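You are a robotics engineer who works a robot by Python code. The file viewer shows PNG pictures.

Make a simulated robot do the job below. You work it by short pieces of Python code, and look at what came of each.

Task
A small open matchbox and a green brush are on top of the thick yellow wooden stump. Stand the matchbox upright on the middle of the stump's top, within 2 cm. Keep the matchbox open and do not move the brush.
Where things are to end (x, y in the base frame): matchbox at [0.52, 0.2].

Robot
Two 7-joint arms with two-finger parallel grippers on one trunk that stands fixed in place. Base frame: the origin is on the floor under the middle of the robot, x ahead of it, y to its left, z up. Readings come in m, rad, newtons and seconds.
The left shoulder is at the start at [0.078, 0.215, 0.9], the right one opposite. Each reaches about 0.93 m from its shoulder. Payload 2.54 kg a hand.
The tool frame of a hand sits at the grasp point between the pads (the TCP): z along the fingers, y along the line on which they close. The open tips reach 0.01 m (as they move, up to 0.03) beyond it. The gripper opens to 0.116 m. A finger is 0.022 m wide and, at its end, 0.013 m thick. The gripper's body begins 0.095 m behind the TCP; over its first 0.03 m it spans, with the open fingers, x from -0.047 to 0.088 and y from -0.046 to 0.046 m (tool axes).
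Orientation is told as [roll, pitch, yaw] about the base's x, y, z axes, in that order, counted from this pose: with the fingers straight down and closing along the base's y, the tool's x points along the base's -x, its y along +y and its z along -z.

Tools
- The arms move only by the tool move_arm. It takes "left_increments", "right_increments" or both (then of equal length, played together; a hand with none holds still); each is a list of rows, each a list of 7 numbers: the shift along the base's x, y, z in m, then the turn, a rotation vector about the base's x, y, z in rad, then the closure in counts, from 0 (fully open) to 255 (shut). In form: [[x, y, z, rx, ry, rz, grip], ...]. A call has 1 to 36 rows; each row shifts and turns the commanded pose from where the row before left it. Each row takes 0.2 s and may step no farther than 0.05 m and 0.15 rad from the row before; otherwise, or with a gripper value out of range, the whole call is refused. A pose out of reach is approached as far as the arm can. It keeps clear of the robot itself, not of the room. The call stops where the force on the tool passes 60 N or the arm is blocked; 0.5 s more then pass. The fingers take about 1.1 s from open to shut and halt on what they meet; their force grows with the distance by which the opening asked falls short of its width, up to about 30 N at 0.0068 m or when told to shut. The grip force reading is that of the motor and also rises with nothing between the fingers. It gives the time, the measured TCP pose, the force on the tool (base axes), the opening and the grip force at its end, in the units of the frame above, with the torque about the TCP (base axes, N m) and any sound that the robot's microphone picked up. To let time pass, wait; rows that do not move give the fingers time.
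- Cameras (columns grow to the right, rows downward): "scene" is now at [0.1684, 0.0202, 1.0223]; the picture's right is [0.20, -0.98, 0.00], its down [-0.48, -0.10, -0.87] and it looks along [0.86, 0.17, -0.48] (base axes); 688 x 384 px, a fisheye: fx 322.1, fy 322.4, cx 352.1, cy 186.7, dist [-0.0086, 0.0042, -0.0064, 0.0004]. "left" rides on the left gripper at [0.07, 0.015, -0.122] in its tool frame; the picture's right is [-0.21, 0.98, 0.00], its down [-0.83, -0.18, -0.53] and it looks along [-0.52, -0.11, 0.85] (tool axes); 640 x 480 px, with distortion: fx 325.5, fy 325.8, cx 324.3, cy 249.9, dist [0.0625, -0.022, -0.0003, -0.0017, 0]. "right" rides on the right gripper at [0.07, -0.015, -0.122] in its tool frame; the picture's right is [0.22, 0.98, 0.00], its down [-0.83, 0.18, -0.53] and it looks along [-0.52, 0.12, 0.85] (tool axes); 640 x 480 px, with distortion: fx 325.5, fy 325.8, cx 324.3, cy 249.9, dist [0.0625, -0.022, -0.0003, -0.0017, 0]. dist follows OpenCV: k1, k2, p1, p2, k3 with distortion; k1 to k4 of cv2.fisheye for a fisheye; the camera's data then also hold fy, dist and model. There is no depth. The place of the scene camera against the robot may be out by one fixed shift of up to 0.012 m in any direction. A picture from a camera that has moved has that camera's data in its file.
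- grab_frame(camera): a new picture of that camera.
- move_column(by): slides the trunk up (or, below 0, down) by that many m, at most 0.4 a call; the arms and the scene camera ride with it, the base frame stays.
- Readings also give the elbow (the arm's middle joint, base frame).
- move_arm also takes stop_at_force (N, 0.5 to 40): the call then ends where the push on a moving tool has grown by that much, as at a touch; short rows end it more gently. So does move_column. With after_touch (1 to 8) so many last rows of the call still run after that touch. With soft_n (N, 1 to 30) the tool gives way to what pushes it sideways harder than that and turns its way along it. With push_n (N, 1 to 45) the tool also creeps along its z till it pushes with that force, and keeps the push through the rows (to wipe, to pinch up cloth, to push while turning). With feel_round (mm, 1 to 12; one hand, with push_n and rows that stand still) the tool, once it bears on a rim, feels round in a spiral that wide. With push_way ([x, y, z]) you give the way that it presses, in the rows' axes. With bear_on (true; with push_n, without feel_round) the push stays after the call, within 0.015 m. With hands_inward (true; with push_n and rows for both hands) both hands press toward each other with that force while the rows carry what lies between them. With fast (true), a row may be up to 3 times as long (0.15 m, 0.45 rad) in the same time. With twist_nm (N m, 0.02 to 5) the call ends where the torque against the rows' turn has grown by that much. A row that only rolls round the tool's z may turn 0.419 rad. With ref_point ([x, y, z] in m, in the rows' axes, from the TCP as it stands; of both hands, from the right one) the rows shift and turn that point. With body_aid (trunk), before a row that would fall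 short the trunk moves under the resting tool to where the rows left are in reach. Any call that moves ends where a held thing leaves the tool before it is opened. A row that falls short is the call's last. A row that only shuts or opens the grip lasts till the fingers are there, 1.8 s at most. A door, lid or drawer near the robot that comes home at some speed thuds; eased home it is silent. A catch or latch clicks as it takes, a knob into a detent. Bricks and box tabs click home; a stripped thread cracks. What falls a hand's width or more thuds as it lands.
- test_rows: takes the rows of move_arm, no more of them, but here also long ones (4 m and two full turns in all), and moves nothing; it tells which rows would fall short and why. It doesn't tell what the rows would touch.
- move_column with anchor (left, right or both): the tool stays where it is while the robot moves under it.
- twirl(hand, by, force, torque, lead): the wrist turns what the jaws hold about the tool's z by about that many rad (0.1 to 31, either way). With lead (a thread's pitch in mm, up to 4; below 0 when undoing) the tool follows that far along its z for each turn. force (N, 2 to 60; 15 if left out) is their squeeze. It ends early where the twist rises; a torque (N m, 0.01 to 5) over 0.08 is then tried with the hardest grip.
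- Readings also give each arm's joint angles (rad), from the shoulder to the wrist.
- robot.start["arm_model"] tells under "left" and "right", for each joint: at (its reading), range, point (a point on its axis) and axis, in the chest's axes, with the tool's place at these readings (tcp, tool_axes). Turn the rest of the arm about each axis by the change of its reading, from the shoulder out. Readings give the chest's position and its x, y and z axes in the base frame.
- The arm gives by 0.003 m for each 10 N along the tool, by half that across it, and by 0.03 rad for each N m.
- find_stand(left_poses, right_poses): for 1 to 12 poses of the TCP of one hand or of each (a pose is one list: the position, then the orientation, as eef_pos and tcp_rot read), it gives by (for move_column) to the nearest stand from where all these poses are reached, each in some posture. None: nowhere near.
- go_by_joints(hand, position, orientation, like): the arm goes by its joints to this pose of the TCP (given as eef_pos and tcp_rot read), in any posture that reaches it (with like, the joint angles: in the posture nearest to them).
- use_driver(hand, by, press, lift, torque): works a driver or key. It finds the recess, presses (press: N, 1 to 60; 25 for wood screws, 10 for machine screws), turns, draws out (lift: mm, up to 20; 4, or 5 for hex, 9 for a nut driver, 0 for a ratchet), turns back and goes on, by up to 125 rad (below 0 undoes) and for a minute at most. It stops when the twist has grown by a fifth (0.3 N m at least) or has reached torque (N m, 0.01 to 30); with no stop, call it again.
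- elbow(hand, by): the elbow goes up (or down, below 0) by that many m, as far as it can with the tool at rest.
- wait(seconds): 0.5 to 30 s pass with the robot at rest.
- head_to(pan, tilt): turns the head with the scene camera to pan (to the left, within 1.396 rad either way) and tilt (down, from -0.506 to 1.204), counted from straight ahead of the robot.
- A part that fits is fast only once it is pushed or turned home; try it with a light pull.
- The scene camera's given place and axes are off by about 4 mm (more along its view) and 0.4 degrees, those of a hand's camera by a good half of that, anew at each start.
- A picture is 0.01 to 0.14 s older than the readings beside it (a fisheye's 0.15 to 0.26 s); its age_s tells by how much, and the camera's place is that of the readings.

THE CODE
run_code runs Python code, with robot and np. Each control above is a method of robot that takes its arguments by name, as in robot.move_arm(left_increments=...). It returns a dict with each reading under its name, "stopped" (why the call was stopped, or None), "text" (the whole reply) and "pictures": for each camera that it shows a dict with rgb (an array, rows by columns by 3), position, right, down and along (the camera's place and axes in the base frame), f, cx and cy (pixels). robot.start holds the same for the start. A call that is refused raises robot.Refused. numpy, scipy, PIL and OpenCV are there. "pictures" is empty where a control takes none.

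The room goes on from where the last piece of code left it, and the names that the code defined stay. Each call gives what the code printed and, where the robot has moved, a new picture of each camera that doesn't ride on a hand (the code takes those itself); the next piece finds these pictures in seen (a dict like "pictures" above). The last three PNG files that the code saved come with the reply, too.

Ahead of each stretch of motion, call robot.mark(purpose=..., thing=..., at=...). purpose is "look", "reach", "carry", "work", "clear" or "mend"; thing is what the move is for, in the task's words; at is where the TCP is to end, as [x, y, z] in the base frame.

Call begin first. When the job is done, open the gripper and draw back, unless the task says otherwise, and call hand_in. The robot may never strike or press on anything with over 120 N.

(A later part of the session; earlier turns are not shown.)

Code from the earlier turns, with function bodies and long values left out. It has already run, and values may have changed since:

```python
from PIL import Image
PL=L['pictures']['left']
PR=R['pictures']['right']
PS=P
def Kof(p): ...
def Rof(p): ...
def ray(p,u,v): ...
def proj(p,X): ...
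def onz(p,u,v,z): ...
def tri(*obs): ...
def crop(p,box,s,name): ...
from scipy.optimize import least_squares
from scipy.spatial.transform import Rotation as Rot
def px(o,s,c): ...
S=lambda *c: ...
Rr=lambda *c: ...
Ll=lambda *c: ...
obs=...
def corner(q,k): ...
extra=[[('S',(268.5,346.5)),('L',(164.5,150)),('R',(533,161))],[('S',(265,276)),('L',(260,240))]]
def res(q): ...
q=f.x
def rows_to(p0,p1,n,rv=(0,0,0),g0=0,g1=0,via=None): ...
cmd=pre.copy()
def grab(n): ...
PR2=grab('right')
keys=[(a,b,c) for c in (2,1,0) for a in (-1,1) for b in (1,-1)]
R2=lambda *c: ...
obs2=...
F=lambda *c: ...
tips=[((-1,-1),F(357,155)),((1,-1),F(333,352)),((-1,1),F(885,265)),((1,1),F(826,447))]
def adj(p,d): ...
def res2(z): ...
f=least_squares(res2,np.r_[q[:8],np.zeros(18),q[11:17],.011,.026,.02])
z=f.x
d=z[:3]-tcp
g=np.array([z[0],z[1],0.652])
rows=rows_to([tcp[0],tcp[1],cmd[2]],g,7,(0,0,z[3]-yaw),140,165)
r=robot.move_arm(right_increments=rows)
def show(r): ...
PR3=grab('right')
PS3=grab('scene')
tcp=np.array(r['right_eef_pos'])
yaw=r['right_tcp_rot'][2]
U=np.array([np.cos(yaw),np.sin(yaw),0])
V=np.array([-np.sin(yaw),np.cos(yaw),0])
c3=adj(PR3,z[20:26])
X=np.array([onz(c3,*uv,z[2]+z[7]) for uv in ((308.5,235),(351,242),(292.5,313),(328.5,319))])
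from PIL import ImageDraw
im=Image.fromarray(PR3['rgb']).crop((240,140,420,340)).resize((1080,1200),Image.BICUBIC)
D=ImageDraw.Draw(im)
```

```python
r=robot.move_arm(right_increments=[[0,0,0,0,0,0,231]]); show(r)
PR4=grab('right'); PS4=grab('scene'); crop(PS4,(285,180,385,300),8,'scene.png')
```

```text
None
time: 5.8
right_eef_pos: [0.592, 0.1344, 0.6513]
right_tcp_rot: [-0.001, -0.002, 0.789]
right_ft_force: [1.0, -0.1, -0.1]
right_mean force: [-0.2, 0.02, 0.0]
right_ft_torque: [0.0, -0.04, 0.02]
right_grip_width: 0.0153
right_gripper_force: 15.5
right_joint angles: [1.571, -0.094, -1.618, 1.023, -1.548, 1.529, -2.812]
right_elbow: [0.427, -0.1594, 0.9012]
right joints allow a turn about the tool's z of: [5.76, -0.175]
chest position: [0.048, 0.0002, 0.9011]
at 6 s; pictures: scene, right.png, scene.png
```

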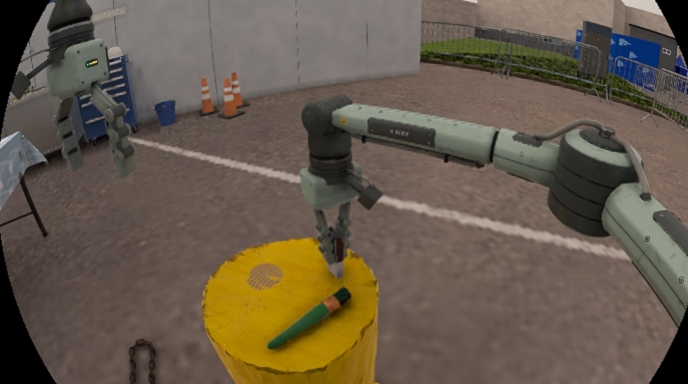

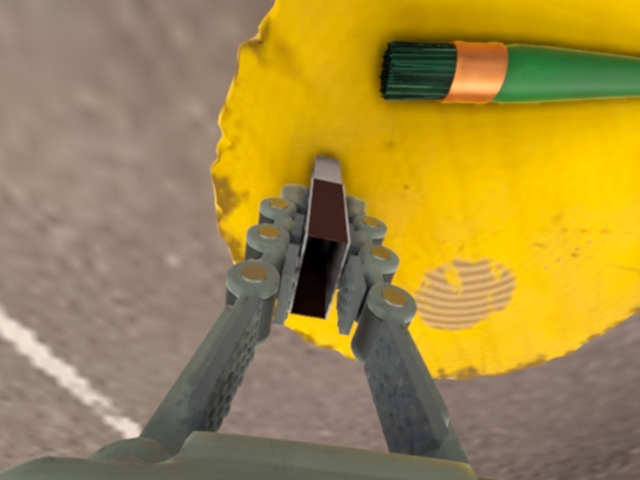

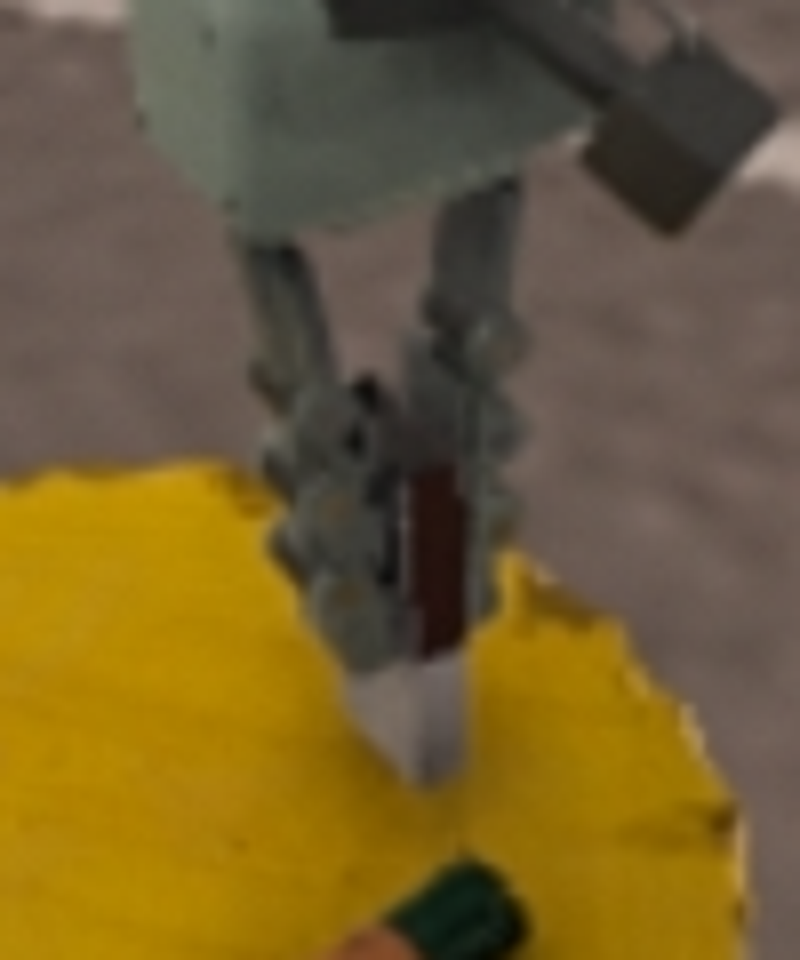

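```python
t0=np.array(r['right_eef_pos']); goal=np.array([0.520,0.200,t0[2]])
robot.mark(purpose='carry',thing='matchbox',at=goal.tolist())
rows=rows_to(t0,goal+[0,0,0.005],12,(0,0,0),231,231,via=[t0+[0,0,0.045],goal+[0,0,0.045]])
r=robot.move_arm(right_increments=rows); show(r)
PR5=grab('right'); PS5=grab('scene'); crop(PS5,(245,205,345,325),8,'scene.png'); PL5=grab('left')
```

```text
None
time: 8.4
right_eef_pos: [0.5205, 0.2008, 0.6564]
right_tcp_rot: [-0.001, -0.002, 0.789]
right_ft_force: [-0.6, -0.2, -0.9]
right_ft_torque: [0.0, 0.02, -0.05]
right_grip_width: 0.0153
right_gripper_force: 14.9
right_joint angles: [1.581, -0.206, -1.614, 1.115, -1.543, 1.532, -2.609]
right_elbow: [0.4162, -0.1223, 0.9021]
right joints allow a turn about the tool's z of: [5.585, -0.349]
chest position: [0.048, 0.0002, 0.9011]
at 8 s; pictures: scene, right.png, scene.png, left.png
```

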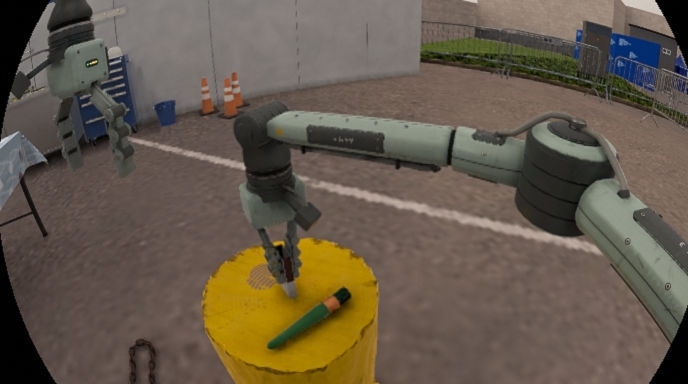

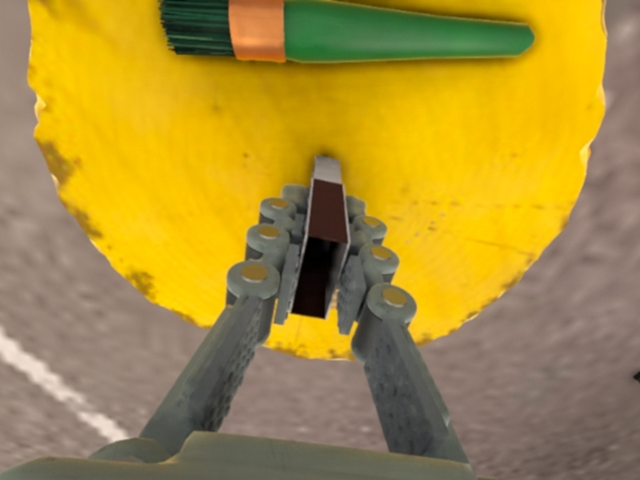

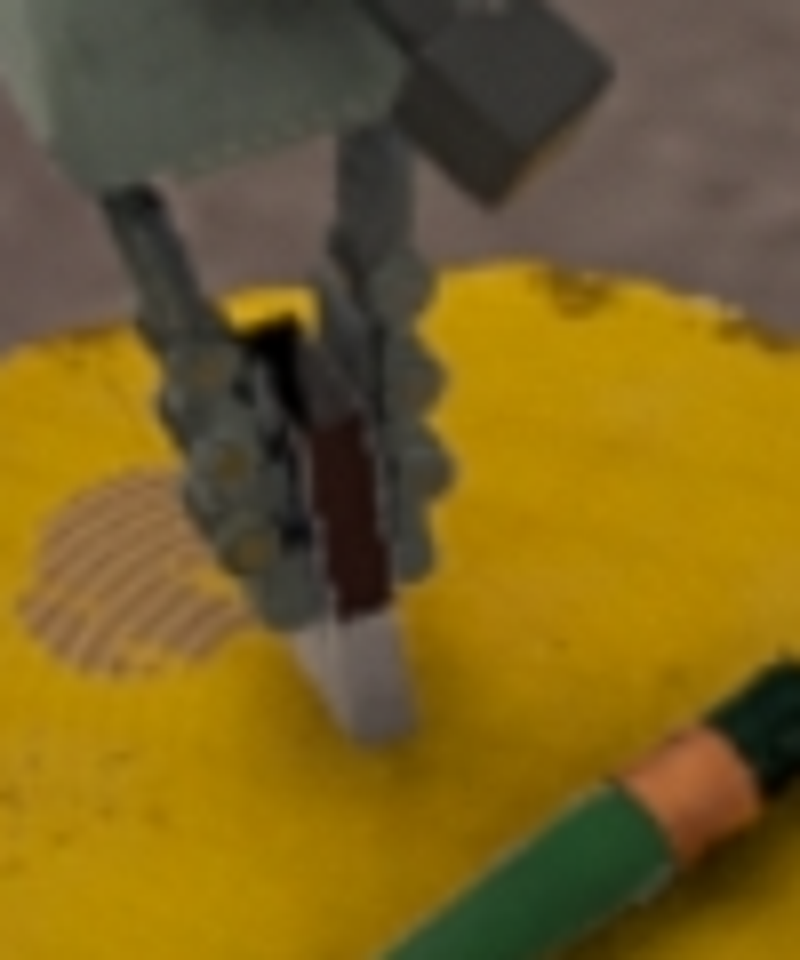

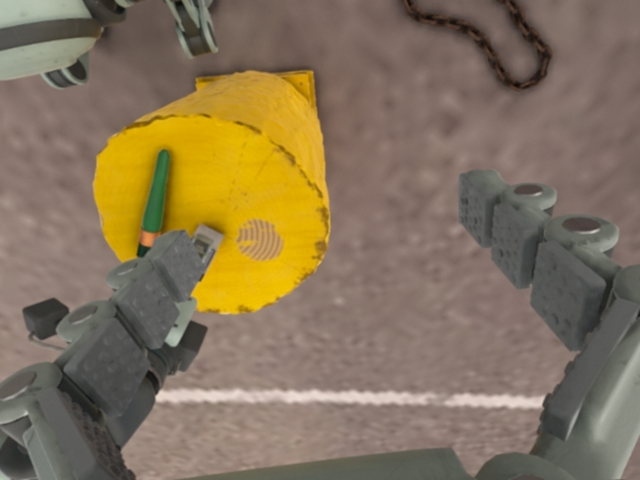

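```python
r=robot.move_arm(right_increments=[[0,0,-d,0,0,0,231] for d in (0.002,0.0015,0.001,0.0007,0.0005)],stop_at_force=2.0); show(r)
PR6=grab('right'); PS6=grab('scene'); crop(PS6,(245,205,345,325),8,'scene.png')
```

```text
None
time: 9.6
right_eef_pos: [0.5204, 0.2008, 0.6508]
right_tcp_rot: [-0.001, -0.002, 0.789]
right_ft_force: [0.4, 0.4, 0.4]
right_ft_torque: [0.0, 0.06, -0.02]
right_grip_width: 0.0153
right_gripper_force: 15.2
right_joint angles: [1.574, -0.208, -1.621, 1.112, -1.548, 1.525, -2.609]
right_elbow: [0.4153, -0.1227, 0.9001]
right joints allow a turn about the tool's z of: [5.585, -0.349]
chest position: [0.048, 0.0002, 0.9011]
at 10 s; pictures: scene, right.png, scene.png
```

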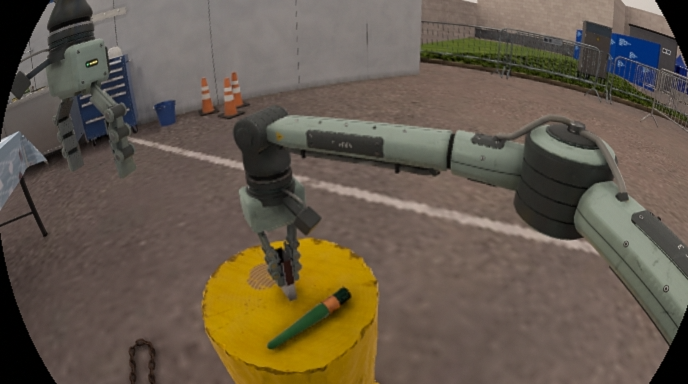

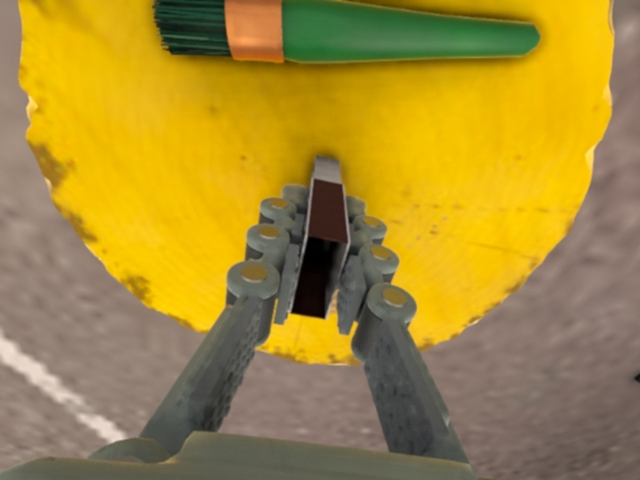

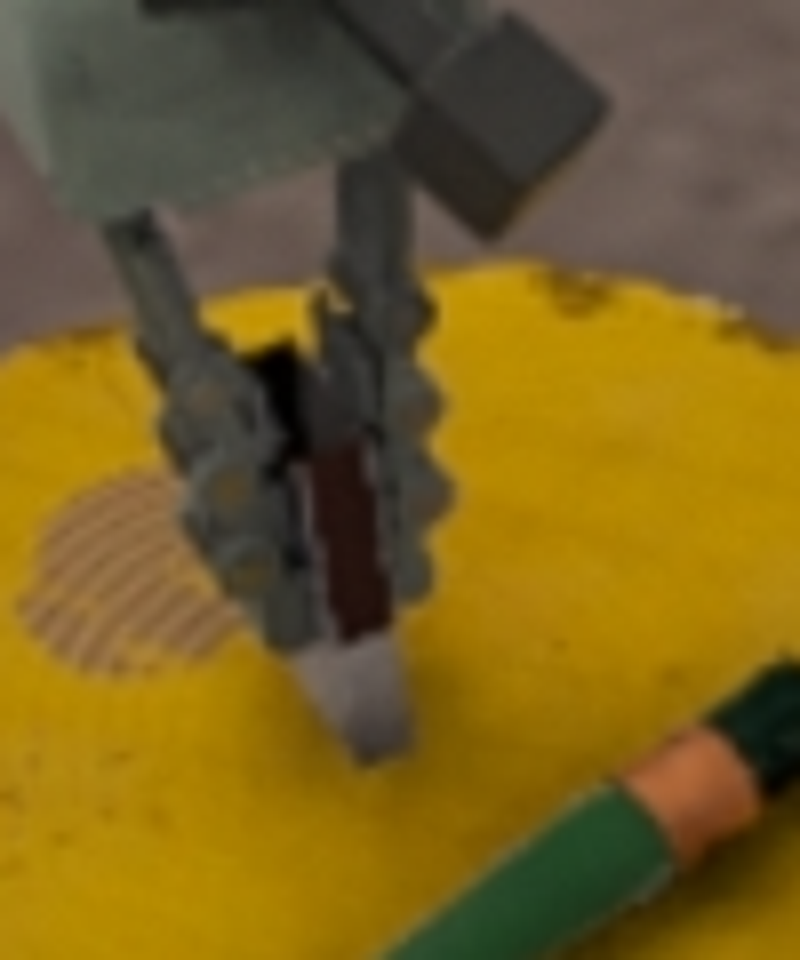

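```python
r=robot.move_arm(right_increments=[[0,0,-d,0,0,0,231] for d in (0.0004,0.0004,0.0004,0.0003,0,0)],stop_at_force=1.5); show(r)
PR7=robot.grab_frame(camera='right')['pictures']['right']
Image.fromarray(np.hstack([p['rgb'][140:260,295:365] for p in (PR4,PR5,PR6,PR7)])).resize((280*5,600),Image.BICUBIC).save('cmp.png')
```

```text
None
time: 11.0
right_eef_pos: [0.5186, 0.2005, 0.6502]
right_tcp_rot: [-0.001, -0.002, 0.789]
right_ft_force: [-0.2, -0.7, 1.1]
right_mean force: [-0.08, -0.14, 0.12]
right_ft_torque: [0.01, -0.01, 0.01]
right_grip_width: 0.0153
right_gripper_force: 15.1
right_joint angles: [1.571, -0.206, -1.623, 1.119, -1.55, 1.524, -2.606]
right_elbow: [0.4166, -0.1238, 0.9006]
right joints allow a turn about the tool's z of: [5.585, -0.349]
chest position: [0.048, 0.0002, 0.9011]
at 11 s; pictures: scene, cmp.png
```

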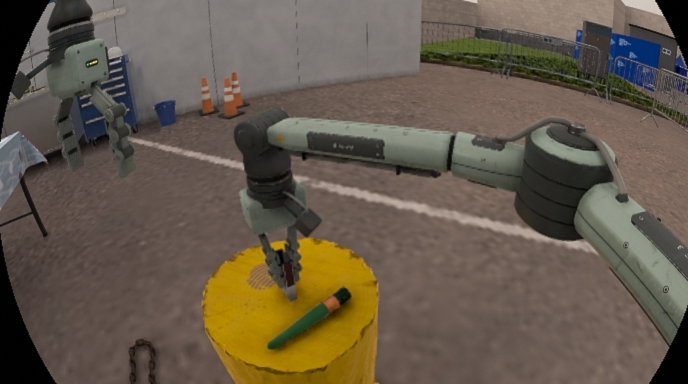

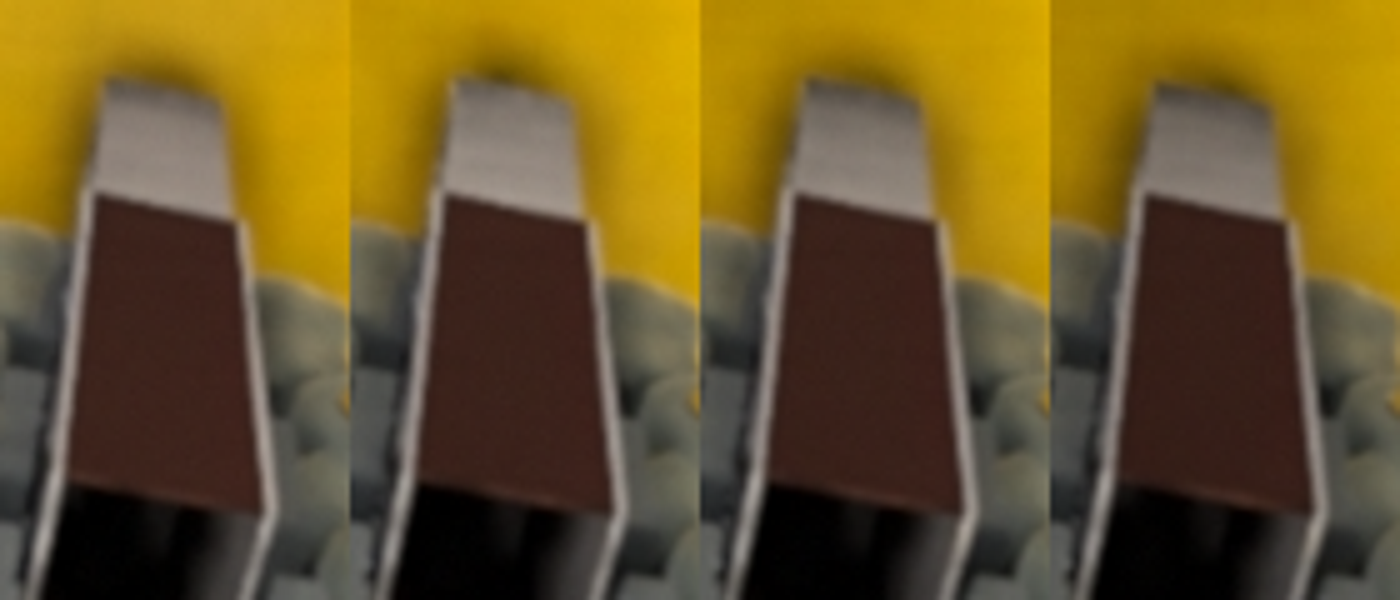

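```python
more=[robot.grab_frame(camera='right')['pictures']['right'] for _ in range(3)]
def edge(p):
    a=p['rgb'].astype(float); out=[];out2=[]
    for u in range(319,337):
        c=a[148:168,u]; s=c[:,2]/c[:,0]; lo,hi=s[:3].mean(),s[-3:].mean()
        out.append(148+((hi-s)/(hi-lo)).sum())
        s=a[172:192,u,1]; hi,lo=s[:3].mean(),s[-3:].mean(); out2.append(172+((s-lo)/(hi-lo)).sum())
    return round(np.mean(out),2),round(np.mean(out2),2),round(np.mean(out2)-np.mean(out),2)
for p in [PR3,PR4,PR5,PR6,PR7]+more: print(edge(p),p['position'])
Image.fromarray(np.hstack([p['rgb'][145:190,308:348] for p in (PR4,PR5,PR6,PR7)])).resize((160*9,45*9),Image.NEAREST).save('cmp.png')
```

```text
(np.float64(157.77), np.float64(181.72), np.float64(23.95)) [0.5522 0.0742 0.772 ]
(np.float64(157.79), np.float64(181.92), np.float64(24.14)) [0.5518 0.0743 0.7724]
(np.float64(157.4), np.float64(182.15), np.float64(24.75)) [0.4809 0.1404 0.7783]
(np.float64(157.68), np.float64(182.15), np.float64(24.47)) [0.4812 0.1404 0.7718]
(np.float64(158.6), np.float64(182.1), np.float64(23.5)) [0.4799 0.1414 0.7706]
(np.float64(158.63), np.float64(182.12), np.float64(23.49)) [0.4799 0.1414 0.7706]
(np.float64(158.6), np.float64(182.1), np.float64(23.5)) [0.4799 0.1414 0.7706]
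(np.float64(158.57), np.float64(182.11), np.float64(23.54)) [0.4799 0.1414 0.7706]
at 11 s; pictures: cmp.png
```

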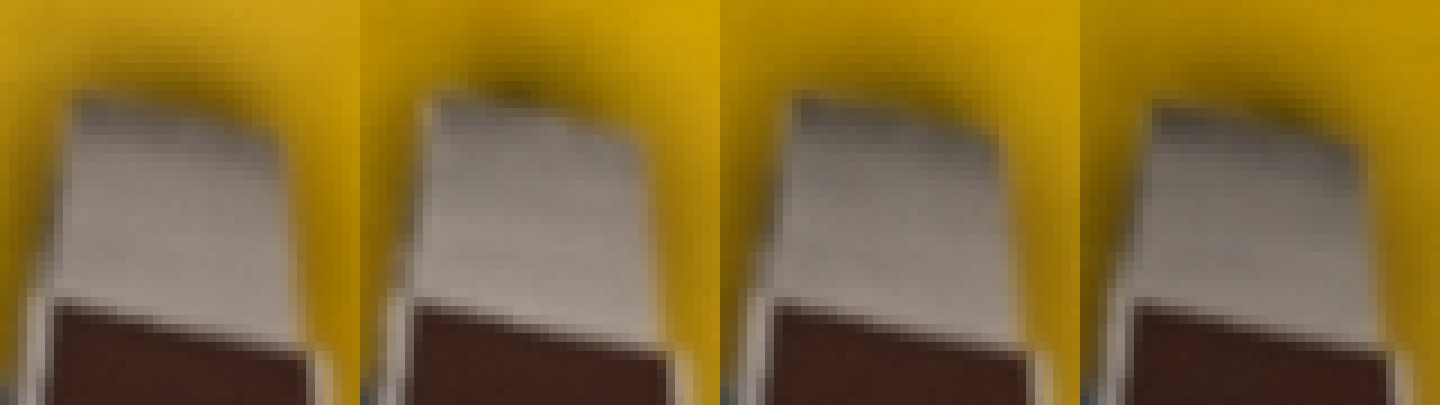

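```python
t1=np.array(r['right_eef_pos']); end=np.array([0.47,0.11,0.82])
robot.mark(purpose='clear',thing='matchbox',at=end.tolist())
r=robot.move_arm(right_increments=[[0,0,0,0,0,0,140]]); show(r)
PR8=grab('right'); PS8=grab('scene'); crop(PS8,(245,205,345,325),8,'scene.png'); print(edge(PR8))
```

```text
None
time: 12.0
right_eef_pos: [0.5186, 0.2004, 0.6501]
right_tcp_rot: [-0.001, -0.002, 0.789]
right_ft_force: [0.1, -0.5, -0.4]
right_mean force: [-0.04, 0.11, 0.13]
right_ft_torque: [0.0, 0.01, -0.01]
right_grip_width: 0.0525
right_gripper_force: 0.0
right_joint angles: [1.571, -0.206, -1.623, 1.119, -1.55, 1.524, -2.606]
right_elbow: [0.4166, -0.1238, 0.9006]
right joints allow a turn about the tool's z of: [5.585, -0.349]
chest position: [0.048, 0.0002, 0.9011]
(np.float64(158.66), np.float64(182.03), np.float64(23.38))
at 12 s; pictures: scene, right.png, scene.png
```

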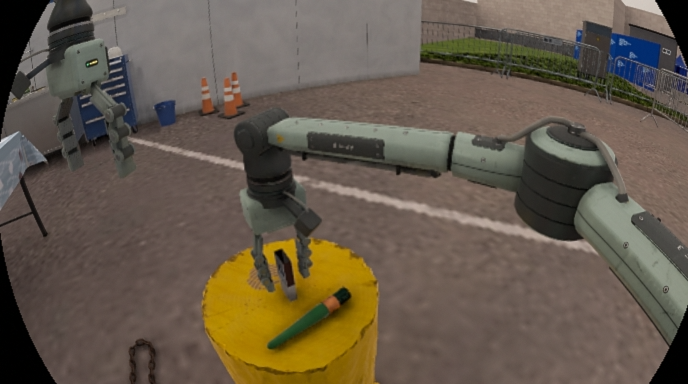

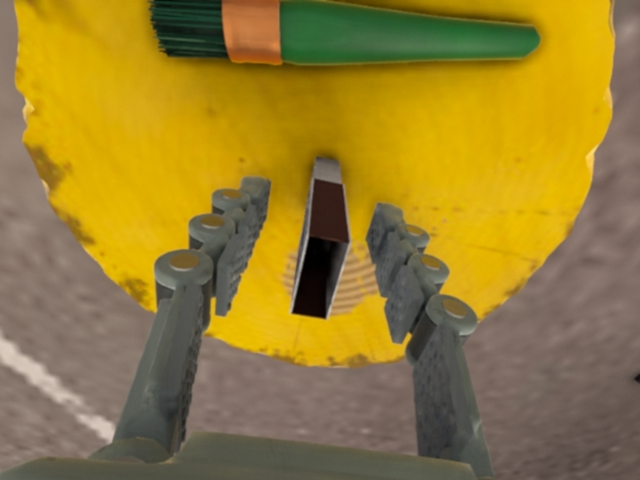

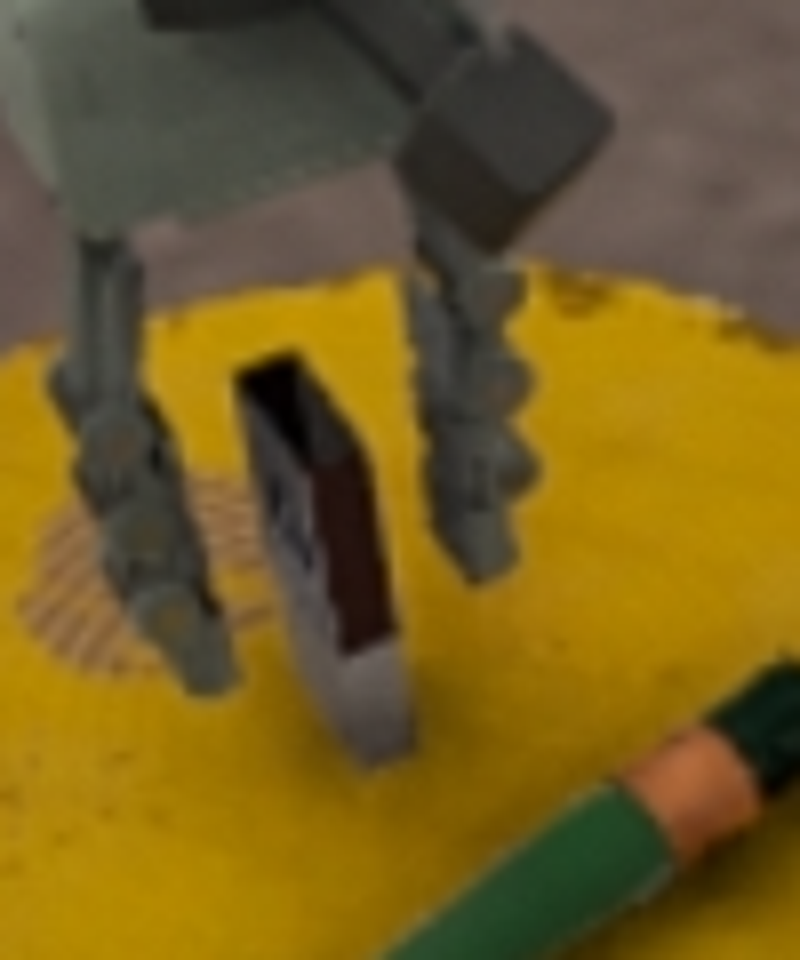

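```python
rows=rows_to(t1,end,10,(0,0,0),140,0,via=[t1+[0,0,0.07],t1+[0,0,0.12],t1+[0,0,0.16]])
print(max(np.linalg.norm(x[:3]) for x in rows))
r=robot.move_arm(right_increments=rows); show(r)
PR9=grab('right'); PS9=grab('scene'); PL9=grab('left')
zz=z.copy(); zz[:2]=[0.52,0.2]; zz[3]=0.789
def overlay(p,d,box,s,name):
    im=Image.fromarray(p['rgb']).crop(box); im=im.resize((im.width*s,im.height*s),Image.BICUBIC); D=ImageDraw.Draw(im)
    for k in keys:
        u,v=(proj(adj(p,d),corner(zz,k))[0]-box[:2]+.5)*s; D.ellipse((u-3,v-3,u+3,v+3),fill='red')
    im.save(name)
overlay(PS9,z[8:14],(190,200,400,384),5,'scene.png'); overlay(PL9,z[14:20],(120,130,280,300),5,'left.png')
c8=adj(PR8,z[20:26]); print('matchbox',np.mean([onz(c8,*uv,z[2]+z[7]-.001) for uv in ((308,236),(350,242),(291.5,313),(328,319))],0))
def green(p):
    a=p['rgb'].astype(int)[280:360,260:360]; m=(a[...,1]>a[...,0]+8); return np.argwhere(m).mean(0).round(2),m.sum()
print('brush px',green(PS),green(PS9))
```

```text
0.02978456913428029
None
time: 14.4
right_eef_pos: [0.4699, 0.1115, 0.8205]
right_tcp_rot: [0.003, -0.005, 0.782]
right_ft_force: [0.9, -0.2, 0.5]
right_ft_torque: [0.02, 0.01, -0.03]
right_grip_width: 0.116
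right_gripper_force: 0.0
right_joint angles: [1.803, 0.07, -1.403, 1.504, -1.351, 1.761, -2.447]
right_elbow: [0.4195, -0.2175, 0.9822]
right joints allow a turn about the tool's z of: [5.934, -0.524]
chest position: [0.048, 0.0002, 0.9011]
matchbox [0.51890181 0.20229348 0.68012782]
brush px (array([41.46, 44.88]), np.int64(765)) (array([41.68, 44.66]), np.int64(763))
at 14 s; pictures: scene, right.png, scene.png, left.png
```

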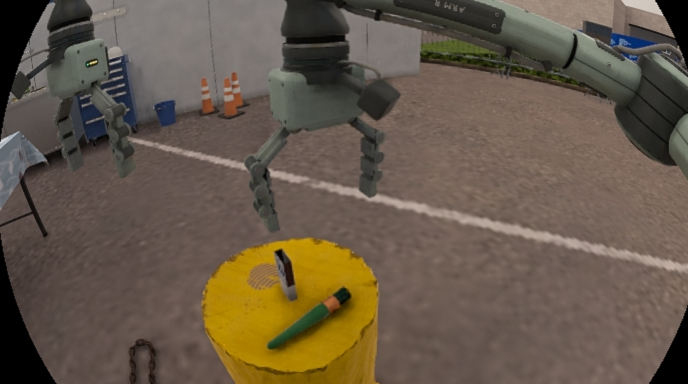

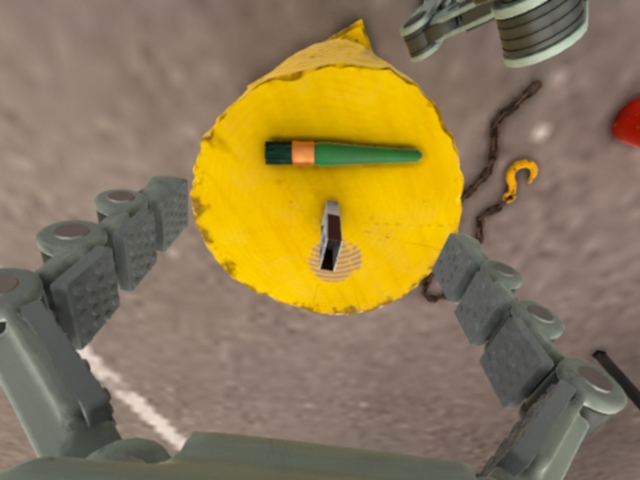

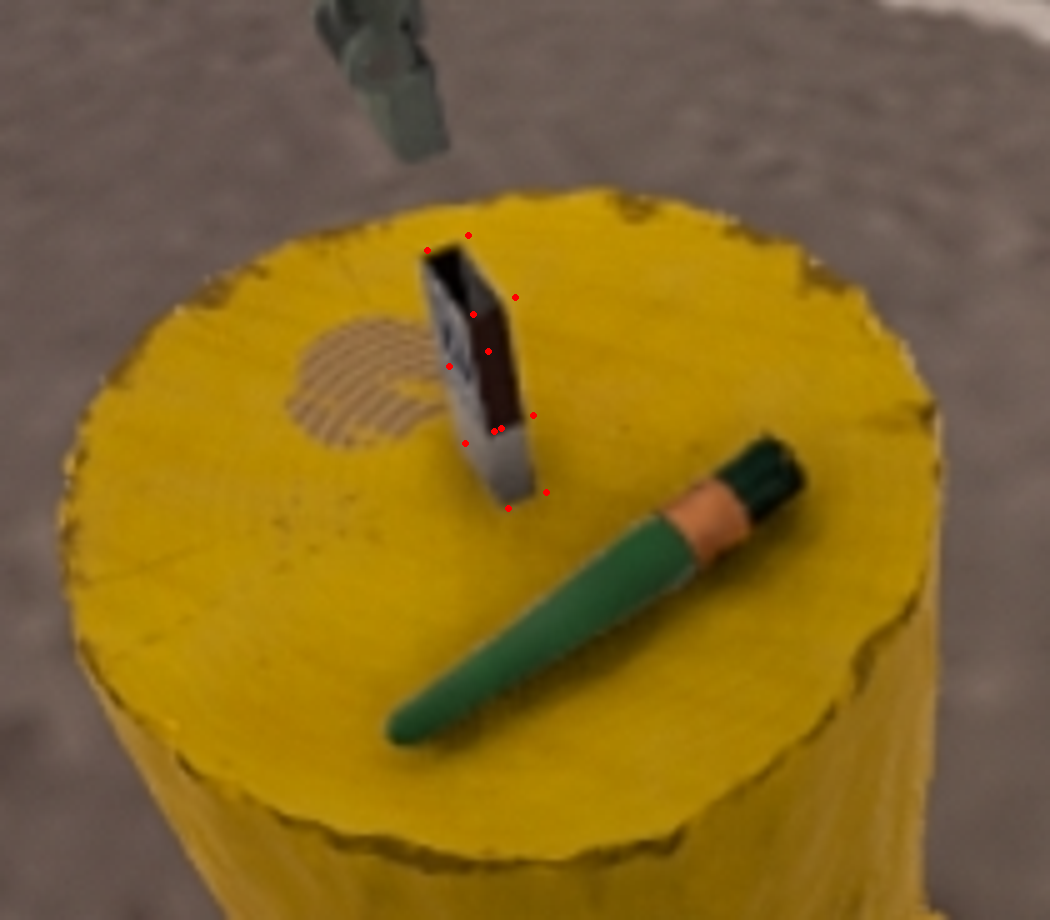

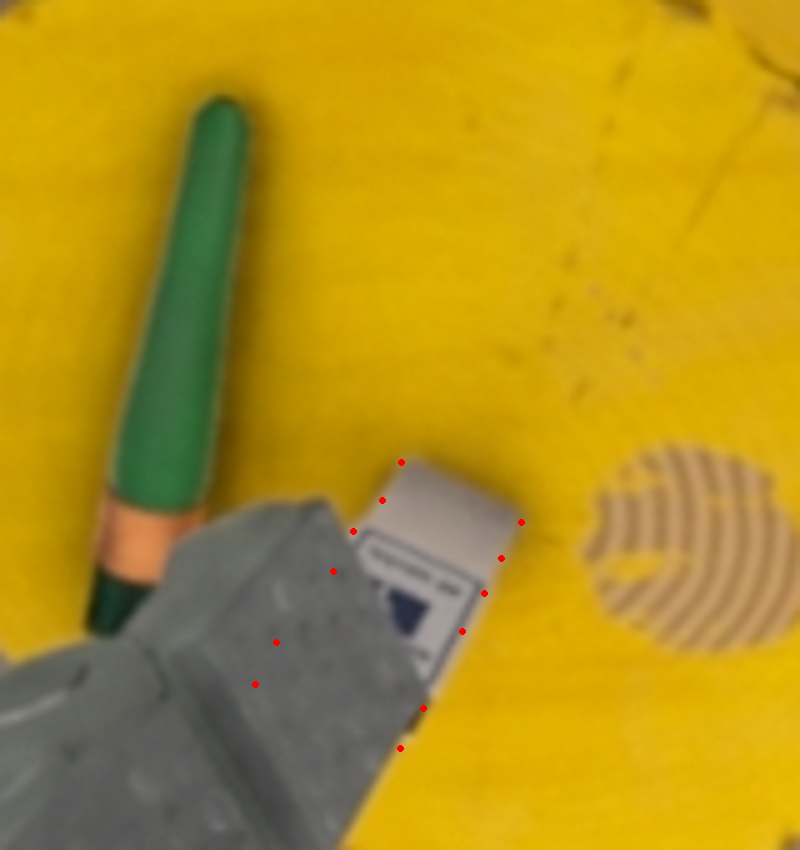

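Request:
hand_in()

```text
Handed in.
```

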